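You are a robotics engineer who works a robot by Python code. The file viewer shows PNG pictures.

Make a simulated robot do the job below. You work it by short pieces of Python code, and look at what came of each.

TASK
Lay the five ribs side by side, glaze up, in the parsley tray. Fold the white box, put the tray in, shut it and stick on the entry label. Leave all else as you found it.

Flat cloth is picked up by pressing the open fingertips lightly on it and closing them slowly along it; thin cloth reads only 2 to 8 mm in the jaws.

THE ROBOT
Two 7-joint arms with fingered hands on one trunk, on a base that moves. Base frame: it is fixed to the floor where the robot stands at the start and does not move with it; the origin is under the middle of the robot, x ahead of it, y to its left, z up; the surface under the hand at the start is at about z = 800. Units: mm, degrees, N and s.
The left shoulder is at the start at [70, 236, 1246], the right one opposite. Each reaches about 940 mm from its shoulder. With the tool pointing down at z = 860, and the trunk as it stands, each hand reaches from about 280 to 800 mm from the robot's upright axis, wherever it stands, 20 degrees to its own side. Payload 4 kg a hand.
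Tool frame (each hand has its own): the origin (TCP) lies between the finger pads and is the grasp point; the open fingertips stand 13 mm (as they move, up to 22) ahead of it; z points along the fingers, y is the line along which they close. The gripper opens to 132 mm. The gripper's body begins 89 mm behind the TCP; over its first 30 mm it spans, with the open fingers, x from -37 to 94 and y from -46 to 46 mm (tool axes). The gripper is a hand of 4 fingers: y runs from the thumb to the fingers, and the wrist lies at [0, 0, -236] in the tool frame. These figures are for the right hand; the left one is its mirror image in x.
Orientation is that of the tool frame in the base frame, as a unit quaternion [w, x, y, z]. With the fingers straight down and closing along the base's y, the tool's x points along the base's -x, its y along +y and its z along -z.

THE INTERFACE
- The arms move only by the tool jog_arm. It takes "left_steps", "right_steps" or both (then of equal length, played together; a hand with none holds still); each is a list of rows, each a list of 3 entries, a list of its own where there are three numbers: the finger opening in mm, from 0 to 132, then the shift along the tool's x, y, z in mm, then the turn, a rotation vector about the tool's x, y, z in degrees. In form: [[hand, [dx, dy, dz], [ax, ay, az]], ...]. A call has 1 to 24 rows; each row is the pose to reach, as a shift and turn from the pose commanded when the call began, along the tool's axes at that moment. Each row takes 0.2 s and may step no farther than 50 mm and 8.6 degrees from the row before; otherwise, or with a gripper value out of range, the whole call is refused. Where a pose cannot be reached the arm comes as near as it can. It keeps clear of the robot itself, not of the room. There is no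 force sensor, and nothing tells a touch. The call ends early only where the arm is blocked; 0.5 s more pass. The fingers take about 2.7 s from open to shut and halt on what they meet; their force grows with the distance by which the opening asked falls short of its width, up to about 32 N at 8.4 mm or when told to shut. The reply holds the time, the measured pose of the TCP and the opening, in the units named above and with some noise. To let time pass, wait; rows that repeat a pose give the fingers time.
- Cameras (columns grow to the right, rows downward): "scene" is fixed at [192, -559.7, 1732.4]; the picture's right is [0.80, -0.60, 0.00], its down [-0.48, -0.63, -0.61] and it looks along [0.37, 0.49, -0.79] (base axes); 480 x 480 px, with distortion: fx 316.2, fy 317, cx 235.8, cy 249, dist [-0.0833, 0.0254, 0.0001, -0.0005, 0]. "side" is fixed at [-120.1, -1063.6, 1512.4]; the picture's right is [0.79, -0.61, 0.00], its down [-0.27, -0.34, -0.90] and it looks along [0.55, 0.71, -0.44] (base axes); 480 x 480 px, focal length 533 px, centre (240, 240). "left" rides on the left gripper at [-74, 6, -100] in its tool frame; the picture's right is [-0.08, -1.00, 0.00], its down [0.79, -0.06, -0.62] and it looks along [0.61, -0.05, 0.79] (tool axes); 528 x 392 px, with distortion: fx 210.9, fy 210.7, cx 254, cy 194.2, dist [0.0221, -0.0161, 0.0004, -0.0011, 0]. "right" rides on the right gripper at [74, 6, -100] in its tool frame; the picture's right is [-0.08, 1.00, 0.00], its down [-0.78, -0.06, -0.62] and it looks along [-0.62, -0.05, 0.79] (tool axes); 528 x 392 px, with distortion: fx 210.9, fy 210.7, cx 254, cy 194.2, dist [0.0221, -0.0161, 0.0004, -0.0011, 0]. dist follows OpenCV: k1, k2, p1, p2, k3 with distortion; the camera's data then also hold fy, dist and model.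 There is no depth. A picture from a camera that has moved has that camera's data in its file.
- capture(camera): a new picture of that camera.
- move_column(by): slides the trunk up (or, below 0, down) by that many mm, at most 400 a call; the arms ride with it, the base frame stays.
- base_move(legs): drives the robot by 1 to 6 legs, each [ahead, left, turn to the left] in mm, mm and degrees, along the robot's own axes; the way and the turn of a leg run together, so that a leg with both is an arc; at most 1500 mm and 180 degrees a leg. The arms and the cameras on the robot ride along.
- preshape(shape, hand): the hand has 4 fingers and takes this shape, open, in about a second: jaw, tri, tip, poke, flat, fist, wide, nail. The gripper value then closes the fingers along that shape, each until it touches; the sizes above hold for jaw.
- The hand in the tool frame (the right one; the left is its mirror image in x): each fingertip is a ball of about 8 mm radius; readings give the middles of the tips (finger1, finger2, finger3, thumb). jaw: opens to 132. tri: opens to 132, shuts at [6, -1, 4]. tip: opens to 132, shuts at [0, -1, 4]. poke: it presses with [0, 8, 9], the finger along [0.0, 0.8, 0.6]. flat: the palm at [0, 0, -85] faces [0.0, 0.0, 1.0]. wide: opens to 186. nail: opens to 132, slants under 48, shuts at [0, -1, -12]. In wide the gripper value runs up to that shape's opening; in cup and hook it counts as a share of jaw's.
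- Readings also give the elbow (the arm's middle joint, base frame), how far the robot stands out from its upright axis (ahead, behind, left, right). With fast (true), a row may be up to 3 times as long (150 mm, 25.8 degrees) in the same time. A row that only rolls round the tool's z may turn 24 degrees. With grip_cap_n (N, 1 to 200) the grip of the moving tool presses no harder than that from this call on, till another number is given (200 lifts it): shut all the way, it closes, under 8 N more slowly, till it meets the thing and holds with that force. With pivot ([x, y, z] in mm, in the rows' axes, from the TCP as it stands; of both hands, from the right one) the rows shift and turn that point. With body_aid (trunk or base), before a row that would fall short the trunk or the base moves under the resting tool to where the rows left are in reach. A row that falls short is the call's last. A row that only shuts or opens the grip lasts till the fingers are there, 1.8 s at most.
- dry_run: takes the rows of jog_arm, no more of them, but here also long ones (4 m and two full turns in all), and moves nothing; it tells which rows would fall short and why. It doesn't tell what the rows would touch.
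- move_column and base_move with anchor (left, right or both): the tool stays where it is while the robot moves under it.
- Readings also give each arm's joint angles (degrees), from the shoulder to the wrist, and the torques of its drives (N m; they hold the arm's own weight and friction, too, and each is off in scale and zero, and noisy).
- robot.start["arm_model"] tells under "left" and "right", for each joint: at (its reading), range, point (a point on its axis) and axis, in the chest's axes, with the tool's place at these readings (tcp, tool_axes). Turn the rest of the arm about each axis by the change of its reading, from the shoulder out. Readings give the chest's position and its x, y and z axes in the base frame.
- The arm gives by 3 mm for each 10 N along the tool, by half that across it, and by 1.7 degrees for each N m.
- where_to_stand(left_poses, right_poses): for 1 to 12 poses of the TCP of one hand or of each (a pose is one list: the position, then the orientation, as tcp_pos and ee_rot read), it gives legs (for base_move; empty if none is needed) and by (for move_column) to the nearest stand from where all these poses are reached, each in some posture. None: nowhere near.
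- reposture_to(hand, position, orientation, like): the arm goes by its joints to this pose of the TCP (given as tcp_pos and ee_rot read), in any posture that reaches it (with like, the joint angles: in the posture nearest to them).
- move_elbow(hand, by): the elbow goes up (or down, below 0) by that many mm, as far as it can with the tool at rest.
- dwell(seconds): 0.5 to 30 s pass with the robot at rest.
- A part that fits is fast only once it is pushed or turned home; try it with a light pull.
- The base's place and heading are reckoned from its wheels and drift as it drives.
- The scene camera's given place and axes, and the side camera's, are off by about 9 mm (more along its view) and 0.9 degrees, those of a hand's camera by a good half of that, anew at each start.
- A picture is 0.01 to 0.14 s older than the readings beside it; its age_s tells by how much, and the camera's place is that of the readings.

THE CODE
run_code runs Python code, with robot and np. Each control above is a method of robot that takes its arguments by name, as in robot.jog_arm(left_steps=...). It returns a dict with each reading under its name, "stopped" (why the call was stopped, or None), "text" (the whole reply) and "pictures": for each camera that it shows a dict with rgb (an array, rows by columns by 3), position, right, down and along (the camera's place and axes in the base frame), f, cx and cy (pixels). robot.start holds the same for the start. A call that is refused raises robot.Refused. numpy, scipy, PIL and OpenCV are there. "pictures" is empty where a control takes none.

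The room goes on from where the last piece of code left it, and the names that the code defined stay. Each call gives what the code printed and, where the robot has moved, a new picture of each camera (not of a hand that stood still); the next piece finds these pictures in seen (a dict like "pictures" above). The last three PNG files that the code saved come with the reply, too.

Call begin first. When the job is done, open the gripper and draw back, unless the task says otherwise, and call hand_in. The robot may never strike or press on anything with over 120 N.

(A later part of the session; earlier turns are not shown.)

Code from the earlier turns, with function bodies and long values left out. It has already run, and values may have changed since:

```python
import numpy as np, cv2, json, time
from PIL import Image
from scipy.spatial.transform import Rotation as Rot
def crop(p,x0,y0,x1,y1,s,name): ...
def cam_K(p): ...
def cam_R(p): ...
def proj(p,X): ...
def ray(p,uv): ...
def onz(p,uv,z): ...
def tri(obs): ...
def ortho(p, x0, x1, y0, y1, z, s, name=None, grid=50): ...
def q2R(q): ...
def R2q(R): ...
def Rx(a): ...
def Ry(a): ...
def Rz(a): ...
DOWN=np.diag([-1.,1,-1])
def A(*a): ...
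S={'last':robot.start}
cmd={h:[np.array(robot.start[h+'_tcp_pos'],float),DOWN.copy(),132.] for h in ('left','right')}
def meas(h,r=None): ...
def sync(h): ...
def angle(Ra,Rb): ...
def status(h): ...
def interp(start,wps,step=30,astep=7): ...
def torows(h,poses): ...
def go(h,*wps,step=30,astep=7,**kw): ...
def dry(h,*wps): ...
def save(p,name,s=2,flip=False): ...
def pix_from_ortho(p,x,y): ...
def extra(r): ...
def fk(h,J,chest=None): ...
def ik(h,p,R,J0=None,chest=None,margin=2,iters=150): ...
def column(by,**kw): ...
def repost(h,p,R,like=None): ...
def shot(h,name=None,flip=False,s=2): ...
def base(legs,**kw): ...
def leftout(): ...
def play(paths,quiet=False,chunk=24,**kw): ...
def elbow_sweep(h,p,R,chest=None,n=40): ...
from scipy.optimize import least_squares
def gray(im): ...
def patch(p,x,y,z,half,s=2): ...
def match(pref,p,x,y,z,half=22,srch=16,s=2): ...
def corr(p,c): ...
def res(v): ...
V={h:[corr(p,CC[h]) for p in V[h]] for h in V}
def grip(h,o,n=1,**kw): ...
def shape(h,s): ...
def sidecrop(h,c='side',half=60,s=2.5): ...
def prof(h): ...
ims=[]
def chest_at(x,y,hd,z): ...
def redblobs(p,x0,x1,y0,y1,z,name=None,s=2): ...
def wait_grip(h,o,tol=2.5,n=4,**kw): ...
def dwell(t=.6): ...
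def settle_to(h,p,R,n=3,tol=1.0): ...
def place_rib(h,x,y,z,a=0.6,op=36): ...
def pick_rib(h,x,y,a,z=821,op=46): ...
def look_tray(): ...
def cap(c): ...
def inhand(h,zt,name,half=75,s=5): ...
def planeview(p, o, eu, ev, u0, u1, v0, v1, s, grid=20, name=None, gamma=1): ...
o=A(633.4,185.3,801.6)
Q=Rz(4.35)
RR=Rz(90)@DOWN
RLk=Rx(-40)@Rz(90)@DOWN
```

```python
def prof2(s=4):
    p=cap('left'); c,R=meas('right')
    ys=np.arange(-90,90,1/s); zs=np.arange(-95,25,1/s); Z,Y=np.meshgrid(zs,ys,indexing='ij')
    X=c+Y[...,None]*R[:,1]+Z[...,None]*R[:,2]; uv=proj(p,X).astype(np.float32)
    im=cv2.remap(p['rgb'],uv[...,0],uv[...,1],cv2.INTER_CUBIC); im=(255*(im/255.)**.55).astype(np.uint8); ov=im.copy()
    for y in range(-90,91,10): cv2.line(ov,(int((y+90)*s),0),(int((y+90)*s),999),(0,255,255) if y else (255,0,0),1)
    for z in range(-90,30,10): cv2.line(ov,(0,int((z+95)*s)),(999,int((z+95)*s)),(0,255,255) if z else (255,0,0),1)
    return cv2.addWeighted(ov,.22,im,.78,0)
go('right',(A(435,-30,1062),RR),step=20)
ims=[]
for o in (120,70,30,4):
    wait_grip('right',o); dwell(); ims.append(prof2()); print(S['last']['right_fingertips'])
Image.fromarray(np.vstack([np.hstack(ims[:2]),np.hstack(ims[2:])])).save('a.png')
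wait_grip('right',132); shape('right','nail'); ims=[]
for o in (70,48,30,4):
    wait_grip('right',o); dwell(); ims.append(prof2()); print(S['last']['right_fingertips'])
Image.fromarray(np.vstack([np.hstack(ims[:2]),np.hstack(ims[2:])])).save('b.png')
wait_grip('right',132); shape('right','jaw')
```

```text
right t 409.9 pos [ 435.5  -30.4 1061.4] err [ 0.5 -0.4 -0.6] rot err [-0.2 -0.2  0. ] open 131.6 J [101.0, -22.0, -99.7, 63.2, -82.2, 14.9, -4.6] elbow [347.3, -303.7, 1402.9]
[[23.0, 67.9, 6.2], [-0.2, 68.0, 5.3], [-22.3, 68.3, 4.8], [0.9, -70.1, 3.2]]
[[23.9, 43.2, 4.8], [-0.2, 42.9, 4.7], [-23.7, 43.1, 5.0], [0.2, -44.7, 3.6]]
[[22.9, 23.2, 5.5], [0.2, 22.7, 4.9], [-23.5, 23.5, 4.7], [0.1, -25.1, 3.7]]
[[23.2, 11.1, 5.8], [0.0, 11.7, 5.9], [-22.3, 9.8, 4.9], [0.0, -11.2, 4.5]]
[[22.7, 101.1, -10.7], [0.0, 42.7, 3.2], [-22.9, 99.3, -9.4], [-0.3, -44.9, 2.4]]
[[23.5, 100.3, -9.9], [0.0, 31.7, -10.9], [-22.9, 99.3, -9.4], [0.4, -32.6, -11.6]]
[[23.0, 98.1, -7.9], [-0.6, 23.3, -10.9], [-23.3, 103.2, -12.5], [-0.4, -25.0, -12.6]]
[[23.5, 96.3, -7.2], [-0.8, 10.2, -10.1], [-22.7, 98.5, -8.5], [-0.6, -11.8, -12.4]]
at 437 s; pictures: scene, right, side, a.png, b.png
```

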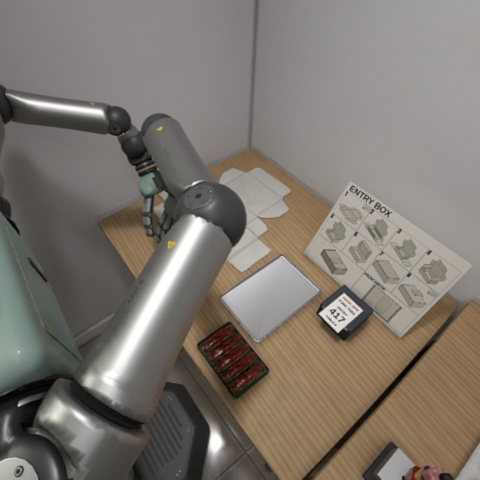

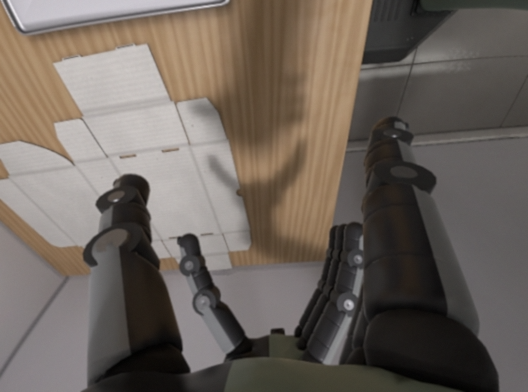

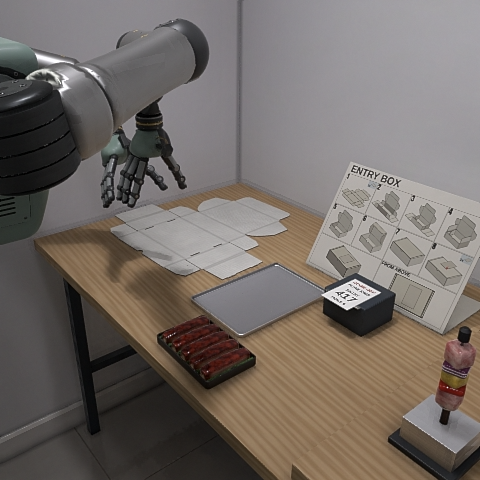

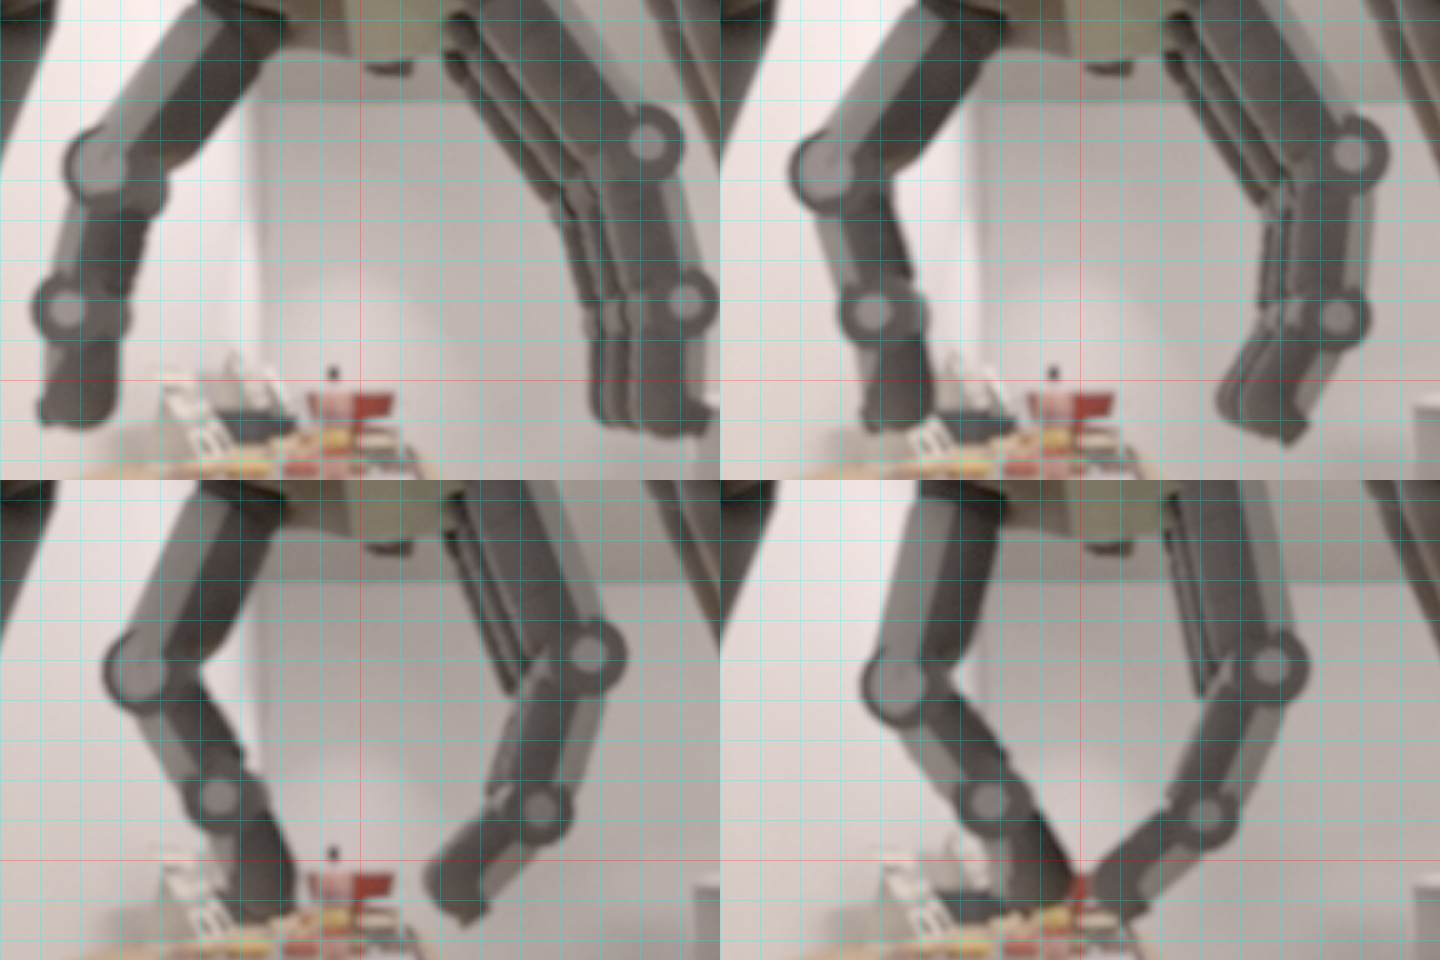

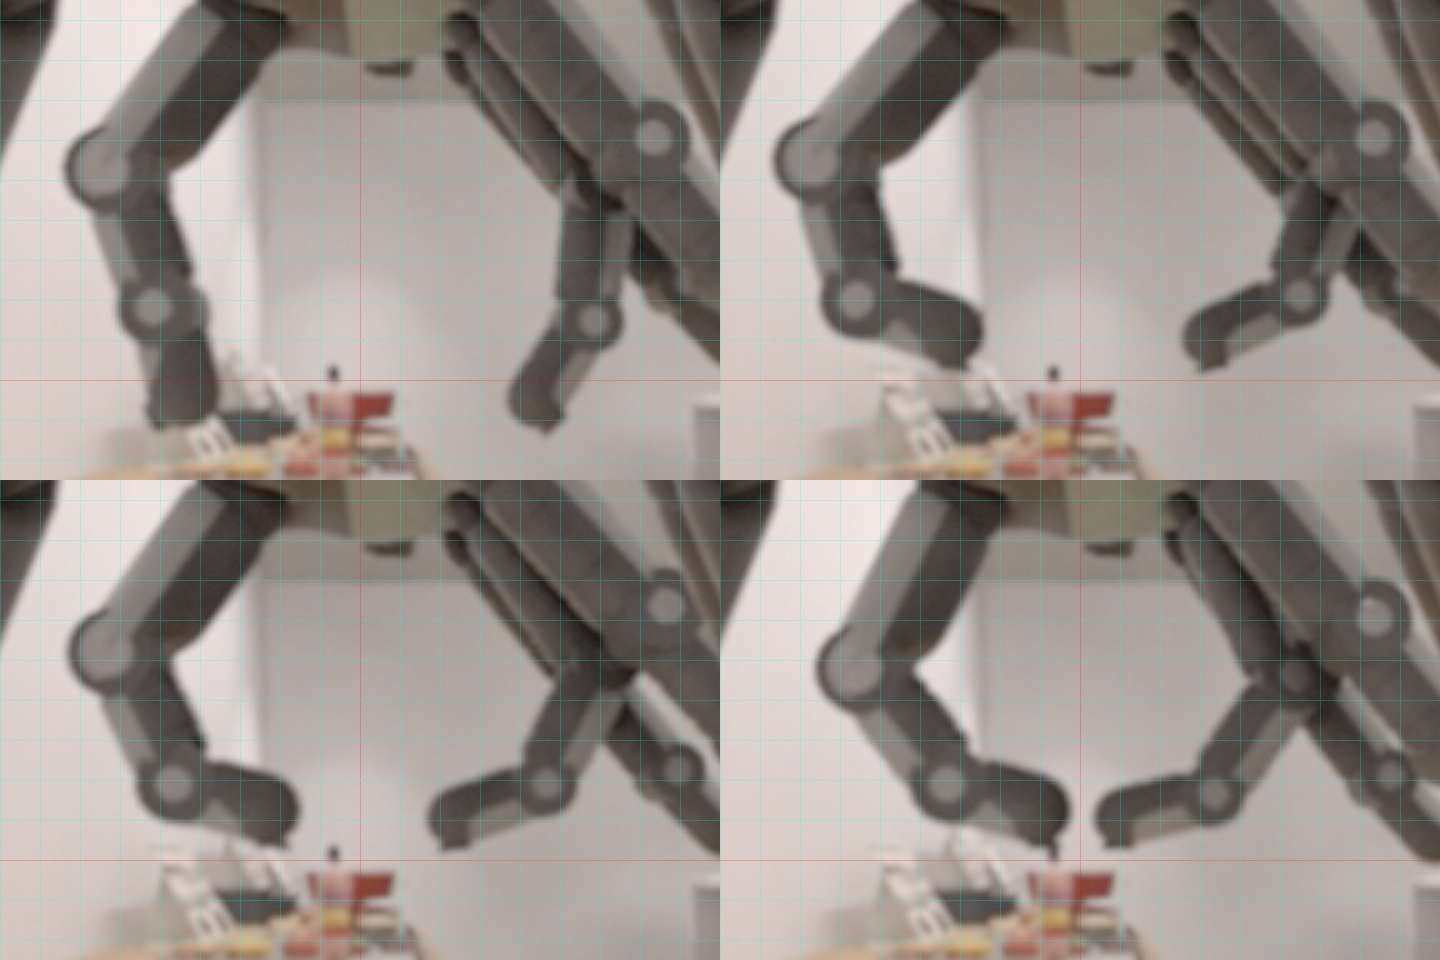

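```python
go('right',(A(420,-200,1020),RR,132),(A(377,-318,930),Rz(90.7)@DOWN)); wait_grip('right',132)
go('left',(A(450,130,1060),Rz(110)@DOWN),quiet=True)
dwell(); p=shot('right'); ortho(p,280,480,-450,-200,822,4,'b.png',10)
```

```text
right t 440.0 pos [ 378.3 -317.5  930.9] err [1.3 0.5 0.9] rot err [-0.2 -0.2 -0.1] open 131.9 J [98.2, 21.2, -121.6, 117.4, -61.2, -6.3, 2.1] elbow [372.4, -566.0, 1386.3]
at 445 s; pictures: scene, right, left, side, b.png
```

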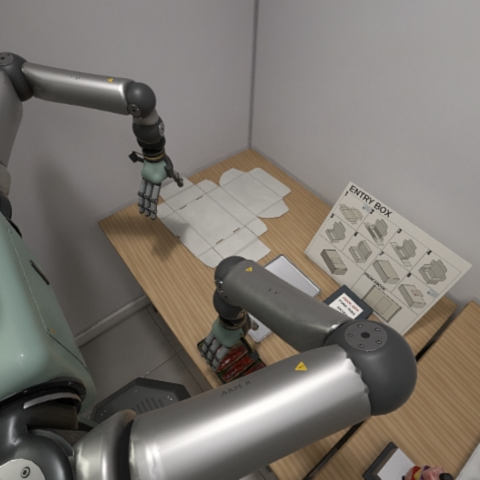

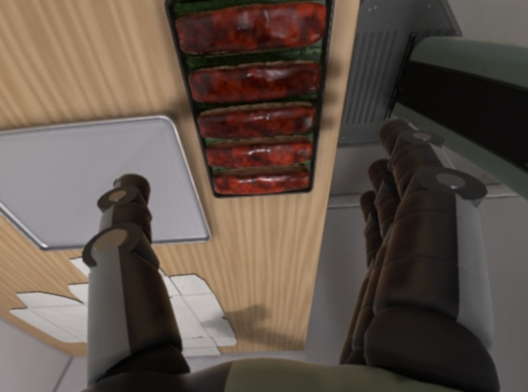

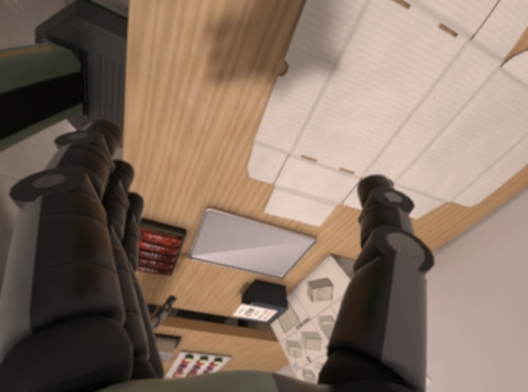

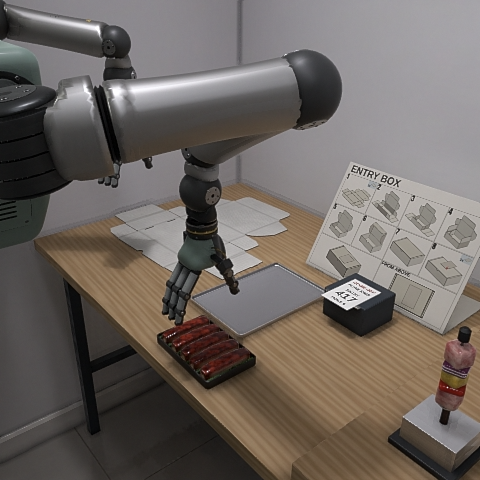

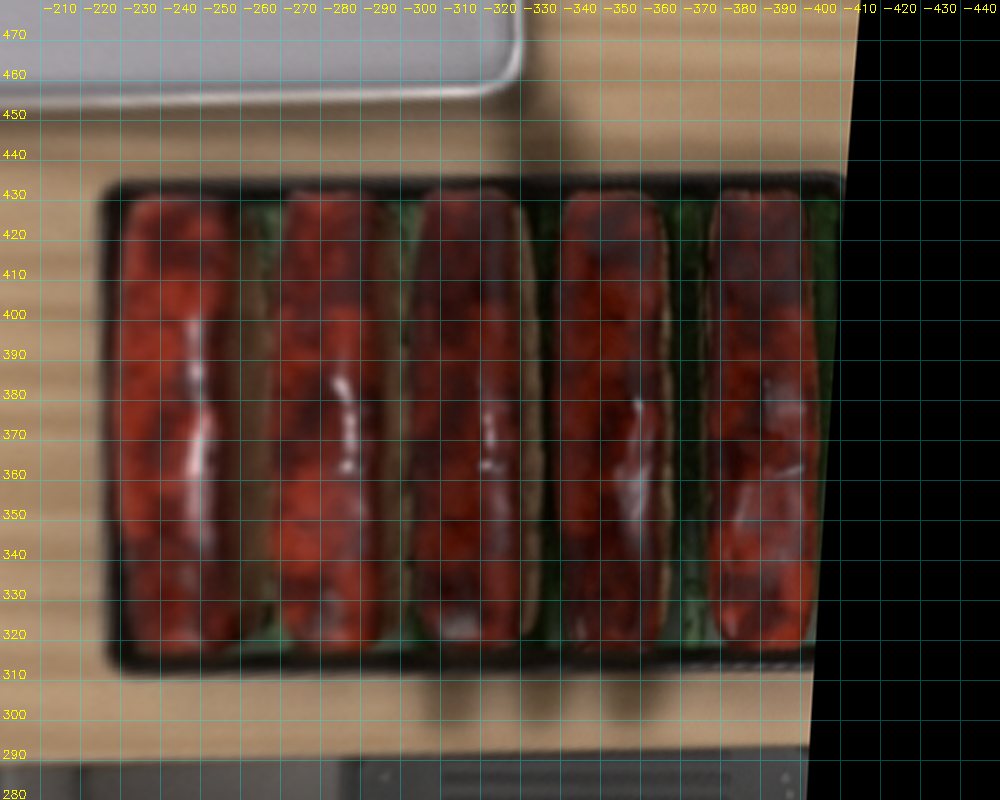

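```python
R=Rz(90.7)@DOWN; P=A(373.5,-320.5,850)
go('right',(P,R),step=15,quiet=True); settle_to('right',P,R)
go('right',(cmd['right'][0]+A(0,0,-32),R),step=7,quiet=True); settle_to('right',P+A(0,0,-32.5),R); status('right')
r=grip('right',100,6,grip_cap_n=18); print(r['right_opening'],r['right_fingertips'])
go('right',(cmd['right'][0]+A(0,0,12),R),step=4,quiet=True); go('right',(cmd['right'][0]+A(0,0,18),R),step=6); dwell(); print(S['last']['right_fingertips'])
```

```text
right t 453.2 pos [ 373.7 -321.1  817.7] err [ 0.9  0.4 -0.1] rot err [-0.2 -0.2 -0.1] open 131.9 J [85.1, 18.7, -126.3, 106.0, -54.4, -14.8, -6.3] elbow [371.4, -547.1, 1297.0]
126.3 [[23.1, 67.6, 5.6], [-0.5, 68.4, 6.2], [-22.9, 67.6, 6.3], [0.7, -73.3, 4.5]]
right t 457.3 pos [ 373.4 -320.7  848.2] err [0.6 0.8 0.4] rot err [-0.2 -0.2 -0.1] open 126.4 J [88.3, 20.0, -124.3, 110.1, -57.4, -13.4, -3.7] elbow [373.7, -557.9, 1318.3]
[[23.1, 67.6, 5.6], [0.1, 67.0, 6.1], [-22.9, 67.6, 6.3], [0.7, -73.3, 4.5]]
at 458 s; pictures: scene, right, side
```

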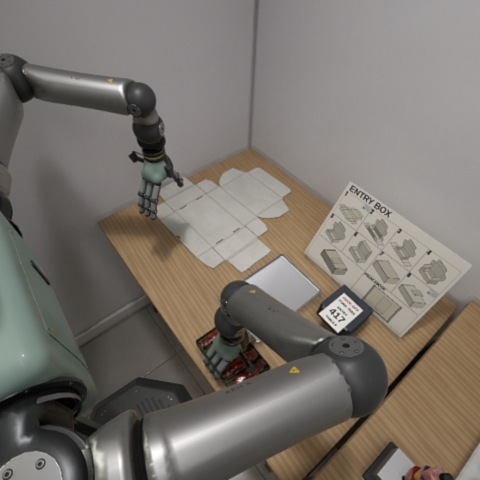

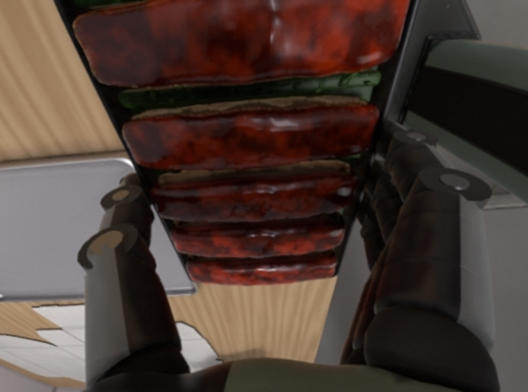

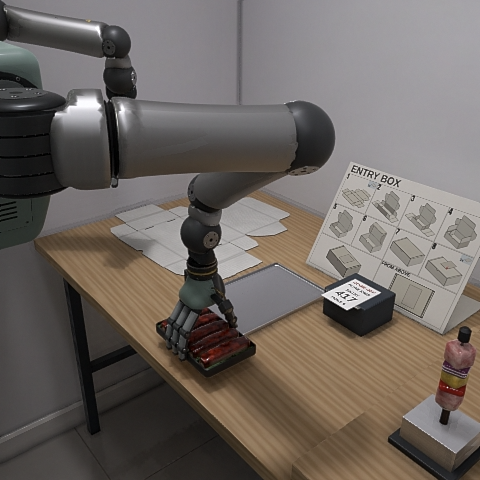

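```python
go('right',(A(400,-450,848),R),(A(520,-455,845),R),step=15,quiet=True)
go('right',(A(520,-455,825),R),step=6,quiet=True); go('right',(A(520,-455,816.5),R),step=3); dwell()
r=wait_grip('right',132,tol=1.2,n=5); print(r['right_opening'],r['right_fingertips'])
go('right',(A(520,-455,840),R),step=6,quiet=True); go('right',(A(520,-450,940),R)); dwell()
p=shot('right'); ortho(p,420,620,-580,-330,822,4,'b.png',10)
```

```text
right t 464.4 pos [ 521.  -455.   818.1] err [1.  0.  1.6] rot err [-0.2 -0.3 -0.3] open 126.7 J [83.0, 30.2, -121.2, 80.1, -54.6, -0.9, -39.0] elbow [350.2, -613.7, 1298.3]
130.2 [[23.7, 69.6, 7.0], [-0.6, 70.4, 4.5], [-23.2, 69.6, 7.1], [0.6, -74.3, 3.7]]
right t 472.8 pos [ 519.5 -450.8  939.4] err [-0.5 -0.8 -0.6] rot err [-0.2 -0.4 -0.2] open 132.2 J [96.6, 35.3, -118.5, 93.4, -65.0, 3.5, -33.0] elbow [339.9, -643.7, 1370.1]
at 473 s; pictures: scene, right, side, b.png
```

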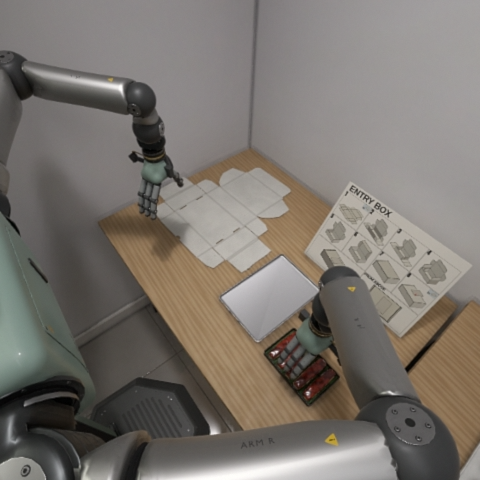

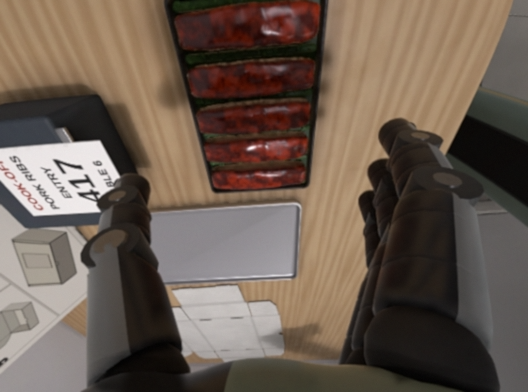

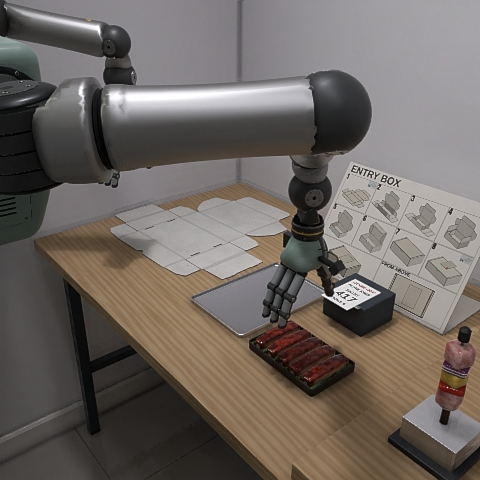

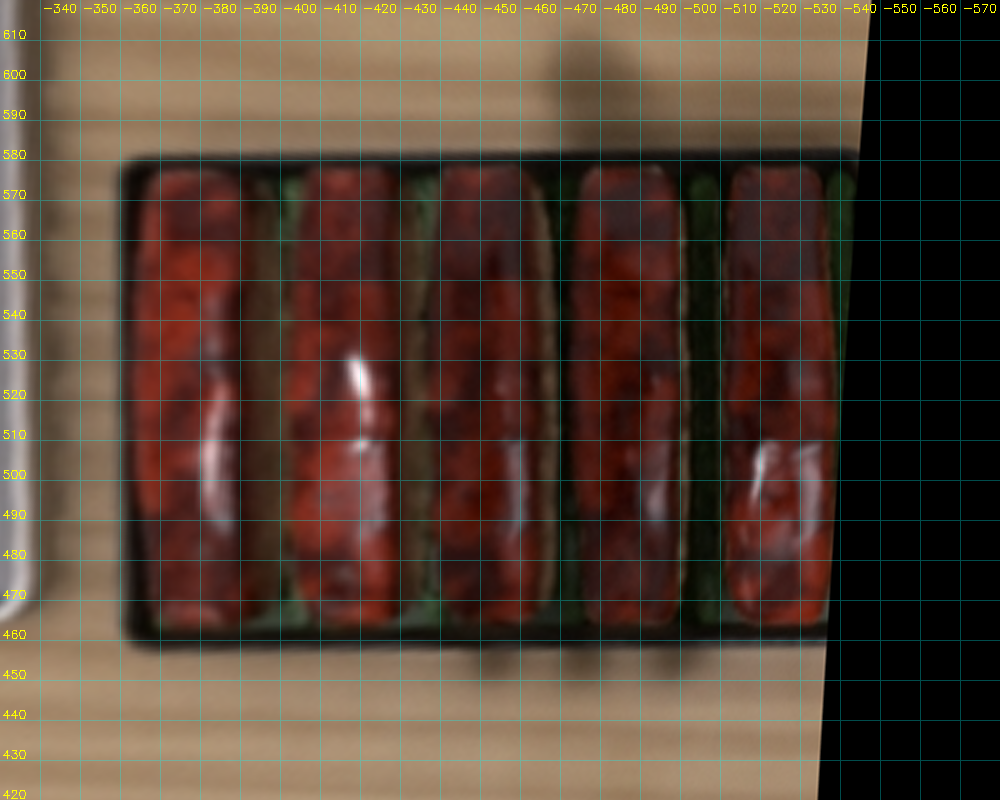

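```python
def Hm(axis,pt,a):
    Q=Rot.from_rotvec(np.radians(a)*np.array(axis,float)).as_matrix(); M=np.eye(4); M[:3,:3]=Q; M[:3,3]=np.array(pt)-Q@np.array(pt); return M
def mir(P): return [(u,-v) for u,v in P]
earF=[(-83,120.5),(-83,196.5),(-134,196.5),(-146,172),(-150,120.5)]; earB=[(-u,v) for u,v in earF]
dust=[(156,113.5),(160,130),(172,146),(195,163),(221,178),(280,178),(302,113.5)]
outer=[(-81,124),(81,124),(81,197),(-81,197)]; spine=[(-79,197),(79,197),(77,204),(-77,204)]; inner=[(-77,204),(77,204),(74,275),(-74,275)]
PAN={ # name: parent, axis, point, polygon
'base':(None,None,None,[(-79.5,-124),(79.5,-124),(79.5,124),(-79.5,124)]),
'F':('base',(0,1,0),(-79.5,0,0),[(-79.5,-120.5),(-152,-120.5),(-152,120.5),(-79.5,120.5)]),
'B':('base',(0,-1,0),(79.5,0,0),[(79.5,-120.5),(153.5,-120.5),(153.5,120.5),(79.5,120.5)]),
'L':('B',(0,-1,0),(153.5,0,0),[(153.5,-113.5),(310,-113.5),(310,113.5),(153.5,113.5)]),
'T':('L',(0,-1,0),(310,0,0),[(310,-109),(362,-109),(374,-104),(379,-92),(379,92),(374,104),(362,109),(310,109)]),
'DL':('L',(1,0,0),(0,113.5,0),dust),'DR':('L',(-1,0,0),(0,-113.5,0),mir(dust)),
'EFL':('F',(1,0,0),(0,120.5,0),earF),'EFR':('F',(-1,0,0),(0,-120.5,0),mir(earF)),
'EBL':('B',(1,0,0),(0,120.5,0),earB),'EBR':('B',(-1,0,0),(0,-120.5,0),mir(earB)),
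'SL':('base',(1,0,0),(0,124,0),outer),'SR':('base',(-1,0,0),(0,-124,0),mir(outer)),
'PL':('SL',(1,0,0),(0,197,0),spine),'PR':('SR',(-1,0,0),(0,-197,0),mir(spine)),
'IL':('PL',(1,0,0),(0,204,0),inner),'IR':('PR',(-1,0,0),(0,-204,0),mir(inner))}
BOX={k:0. for k in PAN if k!='base'}; BOX.update(x=633.4,y=185.3,z=801.6,yaw=4.35,pitch=0.,roll=0.)
def frames(b):
    M=np.eye(4); M[:3,:3]=Rz(b['yaw'])@Ry(b['pitch'])@Rx(b['roll']); M[:3,3]=[b['x'],b['y'],b['z']]; T={'base':M}
    for k,(par,ax,pt,_) in PAN.items():
        if par: T[k]=T[par]@Hm(ax,pt,b[k])
    return T
def bpt(k,u,v,w=0,b=None): return (frames(b or BOX)[k]@A(u,v,w,1))[:3]
def polys(b):
    T=frames(b); return {k:(np.c_[np.array(P[3],float),np.zeros(len(P[3])),np.ones(len(P[3]))]@T[k].T)[:,:3] for k,P in PAN.items()}
def overlay(p,b=None,name=None,s=2,flip=False,box=None,only=None,gamma=1):
    b=b or BOX; im=cv2.resize(p['rgb'],None,fx=s,fy=s,interpolation=cv2.INTER_CUBIC)
    if gamma!=1: im=(255*(im/255.)**gamma).astype(np.uint8)
    ov=im.copy(); T=frames(b); ps=polys(b)
    for su in(1,-1):
        for sv in (1,-1): ps[su,sv]=np.array([(T['base']@A(su*u,sv*117.5,0,1))[:3] for u in (25.5,58)])
    for k,P in ps.items():
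        if only and k not in only and not isinstance(k,tuple): continue
        for a,c in zip(P,np.roll(P,-1,0)):
            L=a+(c-a)*np.linspace(0,1,10)[:,None]; uv=(proj(p,L)+.5)*s-.5
            if (np.abs(uv)>4000).any(): continue
            cv2.polylines(ov,[(uv*8).astype(np.int32)],False,(255,0,0) if k=='base' else (0,90,255),1,cv2.LINE_AA,3)
    im=cv2.addWeighted(ov,.6,im,.4,0)
    if box: im=im[int(box[1]*s):int(box[3]*s),int(box[0]*s):int(box[2]*s)]
    if flip: im=im[::-1,::-1]
    if name: Image.fromarray(np.ascontiguousarray(im)).save(name)
    return im
go('right',(A(450,-350,1030),Rz(60)@DOWN),quiet=True)
RL=Rz(184.35)@DOWN
go('left',(A(585,180,950),RL,132),quiet=True); dwell(); p=shot('left'); overlay(p,name='a.png',flip=True)
go('left',(A(585,180,835),RL),step=15,quiet=True); dwell()
for z in (825,821,819,817,815,813):
    go('left',(A(585,180,z),RL),step=5,quiet=True); r=dwell(.6); print(z,r['left_tcp_pos'],r['left_fingertips'],r['left_joint torques'][:4])
```

```text
825 [585.8, 177.8, 827.0] [[-23.7, 74.4, 5.8], [0.0, 73.7, 6.2], [23.1, 74.0, 6.5], [0.3, -75.5, 3.2]] [23.6, 2.16, 5.34, -2.31]
821 [586.9, 177.8, 821.2] [[-23.7, 74.4, 5.8], [0.0, 73.7, 6.2], [23.1, 74.0, 6.5], [0.3, -75.5, 3.2]] [23.32, 2.01, 5.18, -2.29]
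819 [586.2, 180.8, 819.8] [[-23.7, 74.4, 5.8], [0.0, 73.7, 6.2], [23.1, 74.0, 6.5], [0.3, -75.5, 3.2]] [23.58, 2.46, 5.25, -2.41]
817 [585.8, 179.2, 818.0] [[-23.7, 74.4, 5.8], [0.0, 73.7, 6.2], [23.1, 74.0, 6.5], [0.3, -75.5, 3.2]] [23.6, 2.48, 5.2, -2.72]
815 [585.4, 179.6, 815.9] [[-23.7, 74.4, 5.8], [0.0, 73.7, 6.2], [23.1, 74.0, 6.5], [0.3, -75.5, 3.2]] [22.76, 2.7, 4.84, -2.47]
813 [587.0, 179.0, 815.3] [[-22.9, 74.3, 4.3], [-0.2, 75.0, 5.0], [22.6, 74.1, 4.2], [0.2, -76.2, 4.1]] [21.83, 1.55, 4.26, -2.93]
at 490 s; pictures: scene, right, left, side, a.png
```

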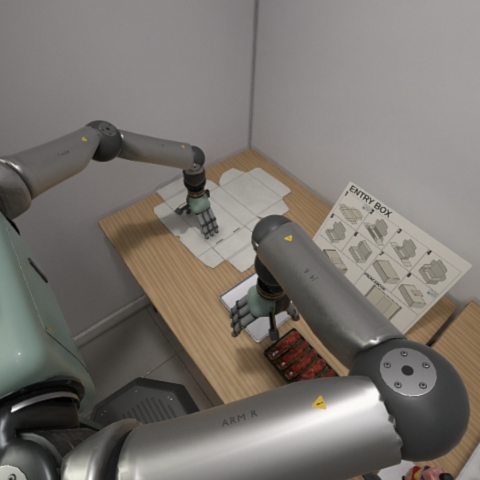

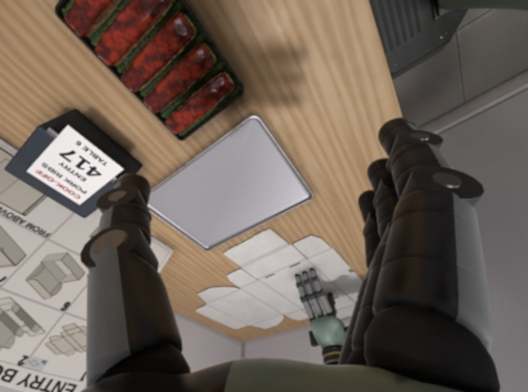

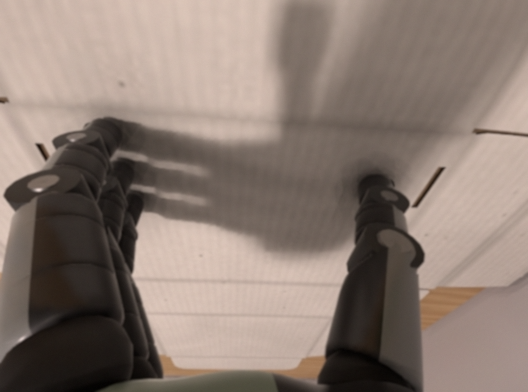

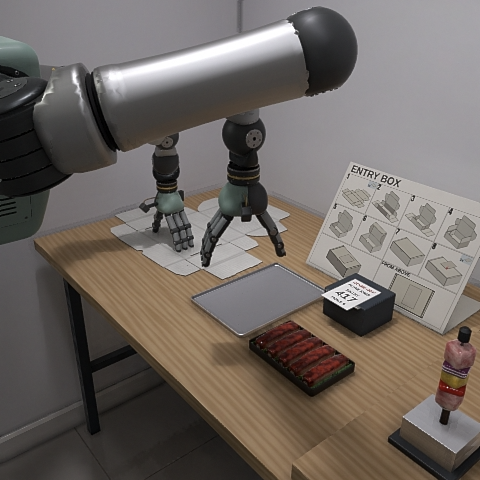

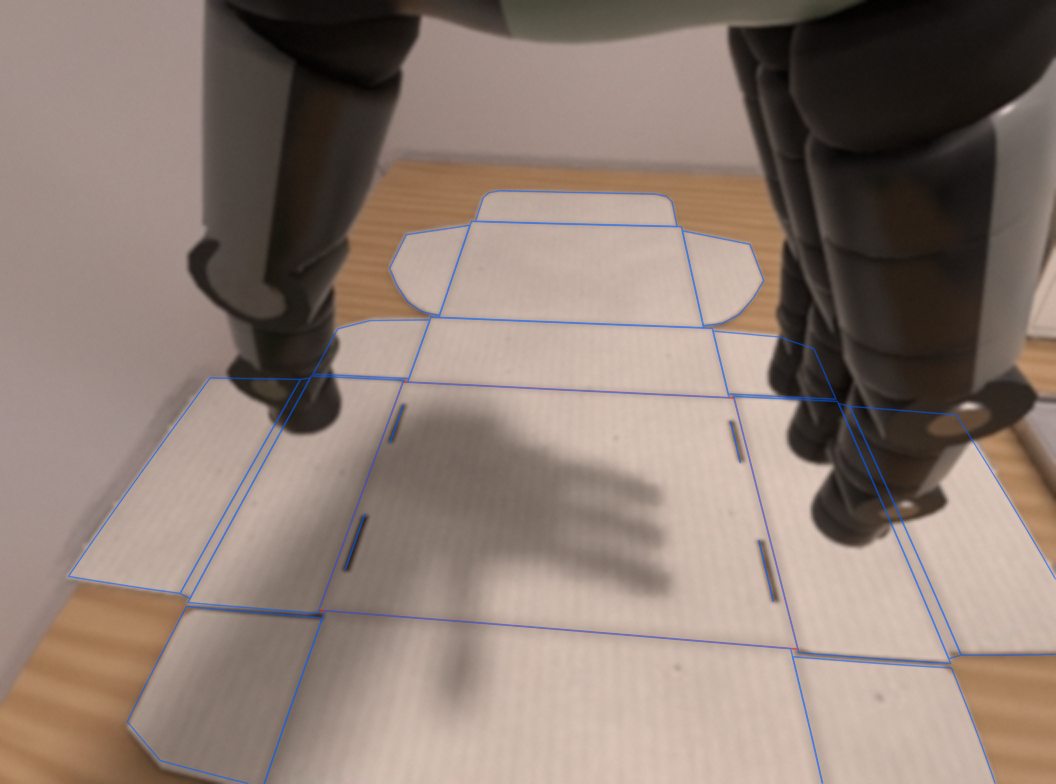

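```python
def drag(h,targets,step=15,astep=3):
    for (x,y,yaw) in targets:
        Q=Rz(yaw-BOX['yaw']); p=cmd[h][0]; c0=A(BOX['x'],BOX['y'],0)
        go(h,(Q@(p-c0)+A(x,y,0),Q@cmd[h][1]),step=step,astep=astep,quiet=True); BOX.update(x=x,y=y,yaw=yaw)
    status(h)
go('left',(A(585,180,810.5),RL),step=5,quiet=True); r=dwell(); print(r['left_tcp_pos'],r['left_fingertips'],r['left_joint torques'][:4])
drag('left',[(560,180,3)])
overlay(cap('scene'),name='a.png',s=4,box=(90,140,330,360))
```

```text
[586.1, 180.0, 814.5] [[-22.9, 74.3, 4.3], [-0.2, 75.0, 5.0], [23.2, 75.0, 4.4], [0.2, -75.8, 3.9]] [19.83, 1.33, 4.38, -1.07]
left t 493.1 pos [515.7 173.5 813.7] err [ 4.2 -2.3  3.2] rot err [ 0.2 -0.5  0.3] open 131.0 J [81.3, 47.4, -119.7, 74.3, -53.1, 3.0, 33.0] elbow [290.8, 244.7, 1295.9]
at 493 s; pictures: scene, left, side, a.png
```

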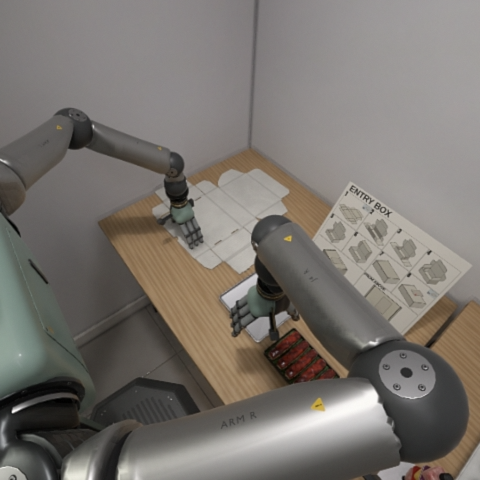

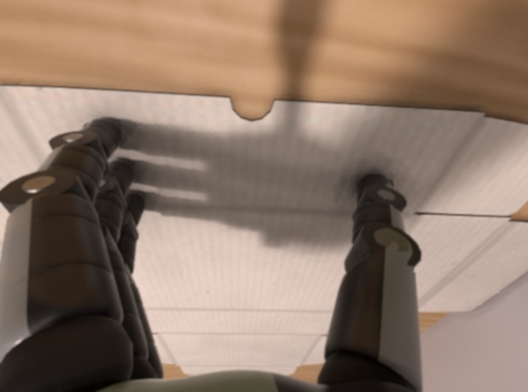

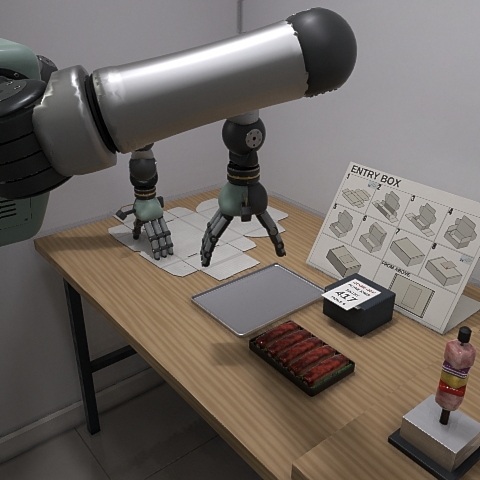

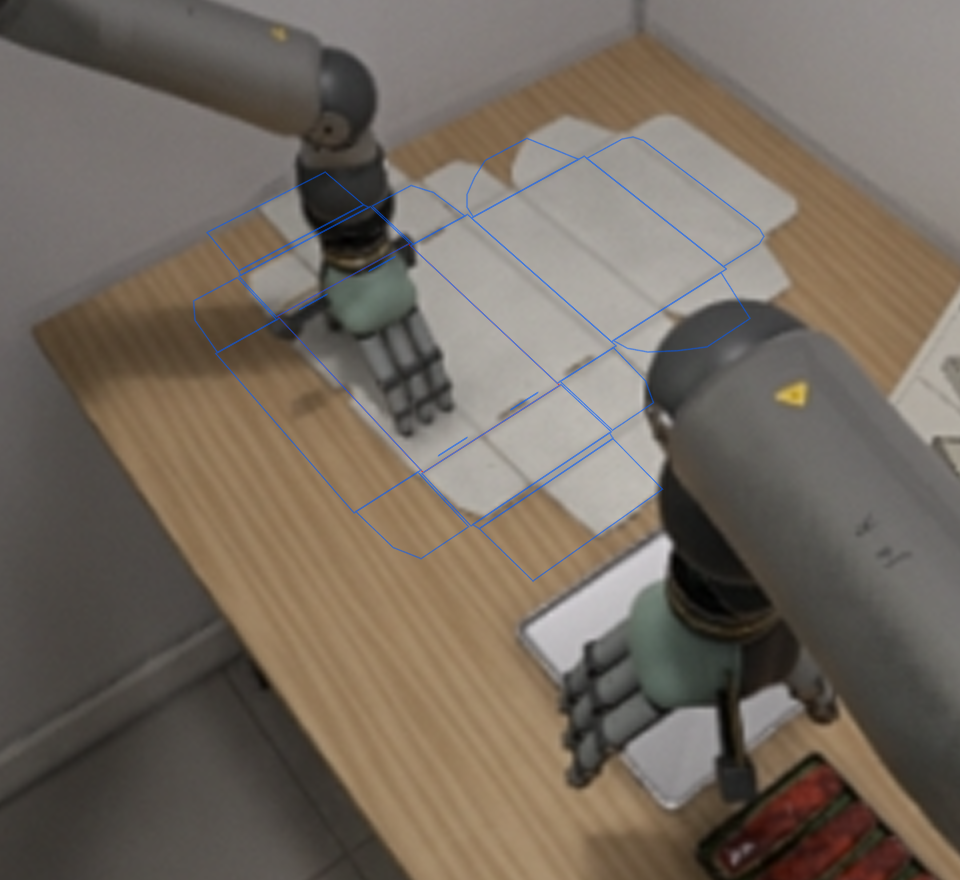

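```python
def tips(h,r=None):
    r=r or S['last']; p,R=meas(h,r); return np.array(r[h+'_fingertips'])@R.T+p
go('left',(cmd['left'][0]+A(0,0,15),None),step=6,quiet=True)
go('left',(A(580,178,900),RL),quiet=True); shape('left','wide'); r=wait_grip('left',176); dwell(); print(S['last']['left_fingertips'])
p=shot('left')
def edge_fit(ps,keys,b=None,panels=None,srch=7,n=3,s=2,verbose=True,minr=3.0):
    # fits the wire model to edges and creases near it
    b=dict(b or BOX)
    G=[cv2.GaussianBlur(gray(p['rgb']),(0,0),.8) for p in ps]
    from scipy.ndimage import map_coordinates
    def samples(bb):
        P=polys(bb); out=[]
        for k,idx in panels:
            for i in idx:
                a,c=P[k][i],P[k][(i+1)%len(P[k])]; m=max(2,int(np.linalg.norm(np.array(PAN[k][3][i])-PAN[k][3][(i+1)%len(P[k])])/10))
                for t in (np.arange(m)+.5)/m: out.append((a+(c-a)*t,(c-a)/np.linalg.norm(c-a)))
        return np.array([o[0] for o in out]),np.array([o[1] for o in out])
    for it in range(n):
        X,D=samples(b); ob=[]
        for pi,(p,g) in enumerate(zip(ps,G)):
            uv=proj(p,X); t=proj(p,X+D)-uv; t/=np.linalg.norm(t,axis=1,keepdims=True)+1e-9; nn=np.c_[-t[:,1],t[:,0]]
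            sr=srch if it==0 else max(2.5,srch/2**it); ds=np.arange(-sr-1,sr+1.01,.25)
            for j in range(len(X)):
                if not(6<uv[j,0]<g.shape[1]-6 and 6<uv[j,1]<g.shape[0]-6): continue
                q=uv[j]+ds[:,None]*nn[j]; pr=map_coordinates(g,[q[:,1],q[:,0]],order=1,mode='nearest')
                if pr.min()<45: continue
                gr=np.abs(np.gradient(pr,.25))[4:-4]; k=gr.argmax()
                if gr[k]>minr: ob.append((pi,j,uv[j]+ds[4+k]*nn[j],nn[j]))
        def rs(v):
            bb=dict(b); bb.update(zip(keys,v)); X,_=samples(bb); U=[proj(p,X) for p in ps]
            return np.r_[[(U[pi][j]-q)@nv for pi,j,q,nv in ob],(v-v0)*.01]
        v0=np.array([b[k] for k in keys],float); so=least_squares(rs,v0,loss='cauchy',f_scale=.7); b.update(zip(keys,map(float,so.x)))
    if verbose: print({k:round(b[k],1) for k in keys},len(ob),'inl',int((np.abs(so.fun)<.7).sum()))
    return b
OUT_FRONT=[('F',[1]),('EFL',[1,2,3]),('EFR',[1,2,3])]; OUT_SIDE=[('IL',[1,2,3]),('IR',[1,2,3])]; OUT_BACK=[('EBL',[1,2,3]),('EBR',[1,2,3]),('DL',[1,2,3,4,5]),('DR',[1,2,3,4,5]),('T',[0,3,6])]
BOX.update(x=627,y=184,yaw=4.3)
BOX=edge_fit([cap('scene')],['x','y','yaw'],panels=OUT_FRONT+OUT_SIDE+OUT_BACK)
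BOX=edge_fit([p],['x','y','yaw'],panels=OUT_FRONT+OUT_SIDE+OUT_BACK,srch=4)
overlay(p,name='a.png',flip=True)
```

```text
[[-22.9, 97.3, -9.2], [-0.3, 96.7, -8.6], [22.9, 97.0, -8.7], [-0.3, -98.0, -11.8]]
{'x': 625.5, 'y': 183.9, 'yaw': 4.0} 174 inl 128
{'x': 625.3, 'y': 184.4, 'yaw': 4.4} 111 inl 86
at 498 s; pictures: scene, left, side, a.png
```

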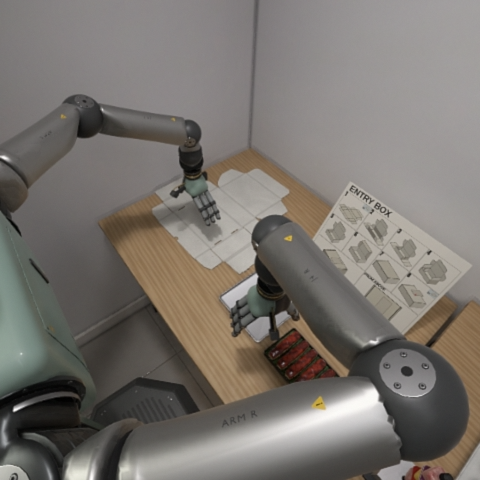

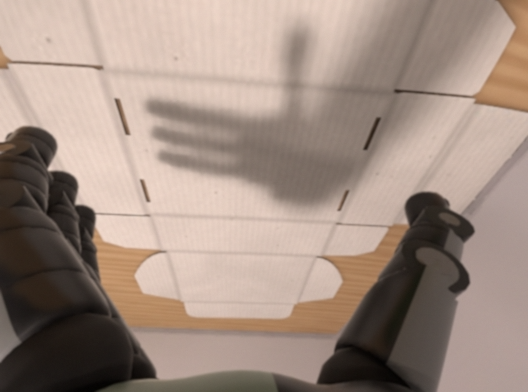

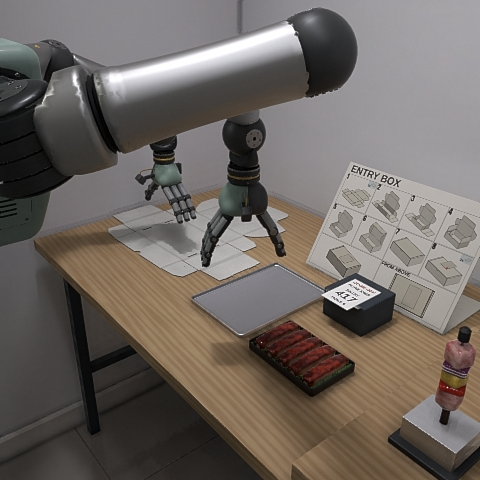

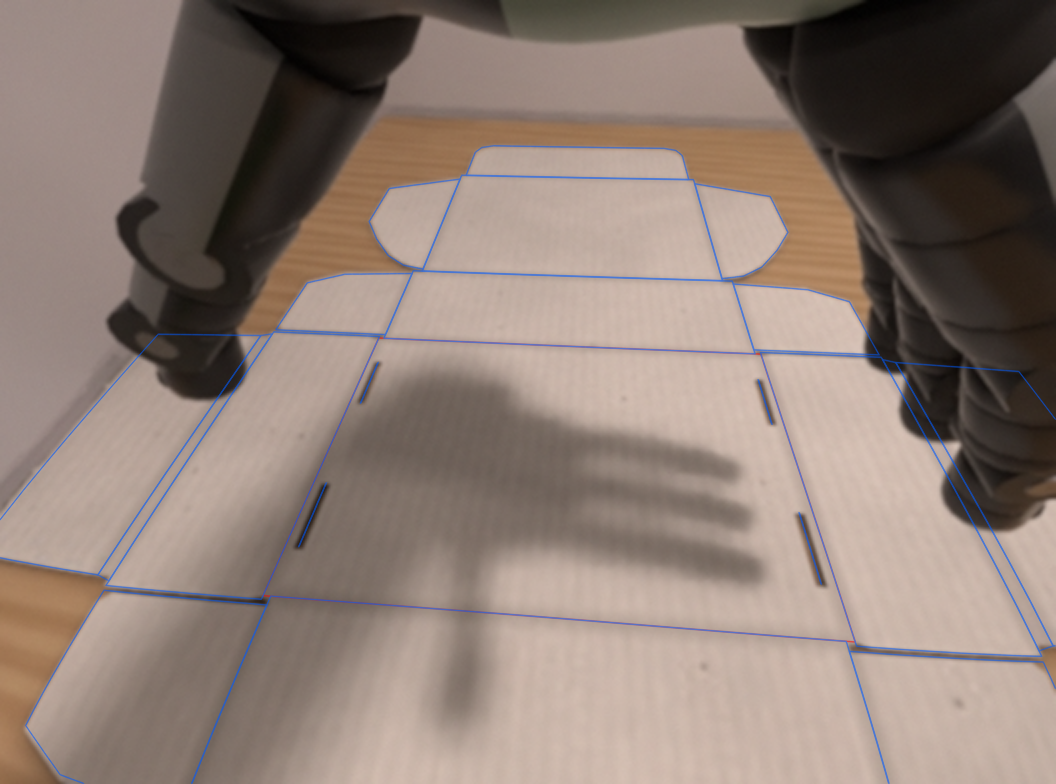

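```python
go('left',(A(580,180,815),RL),step=15,quiet=True); r=dwell(); print(r['left_joint torques'][:4])
for z in (803,799,795):
    go('left',(A(580,180,z),RL),step=5,quiet=True); r=dwell(.6); print(z,r['left_tcp_pos'],r['left_fingertips'],r['left_joint torques'][:4])
drag('left',[(585,182,3.5)],step=10)
overlay(cap('scene'),name='a.png',s=4,box=(90,140,330,360))
```

```text
[23.1, 2.38, 5.28, -2.18]
803 [580.7, 179.0, 803.6] [[-22.9, 97.3, -9.2], [-0.3, 96.7, -8.6], [22.9, 97.0, -8.7], [-0.3, -98.0, -11.8]] [23.21, 2.38, 4.98, -2.37]
799 [580.2, 178.8, 798.8] [[-22.9, 97.3, -9.2], [-0.3, 96.7, -8.6], [23.6, 96.9, -9.1], [-0.3, -98.0, -11.8]] [21.62, 1.97, 4.35, -2.0]
795 [581.6, 178.1, 799.8] [[-23.6, 96.6, -8.3], [-0.2, 96.2, -8.5], [22.8, 97.8, -10.0], [-0.1, -98.3, -11.9]] [18.85, 1.34, 3.33, -1.57]
left t 506.3 pos [542.7 177.7 798.6] err [ 3.  -0.6  3.6] rot err [-0.4 -0.4  0.3] open 176.8 J [78.3, 42.5, -118.0, 63.8, -53.0, 7.1, 29.7] elbow [307.4, 222.5, 1276.8]
at 506 s; pictures: scene, left, side, a.png
```

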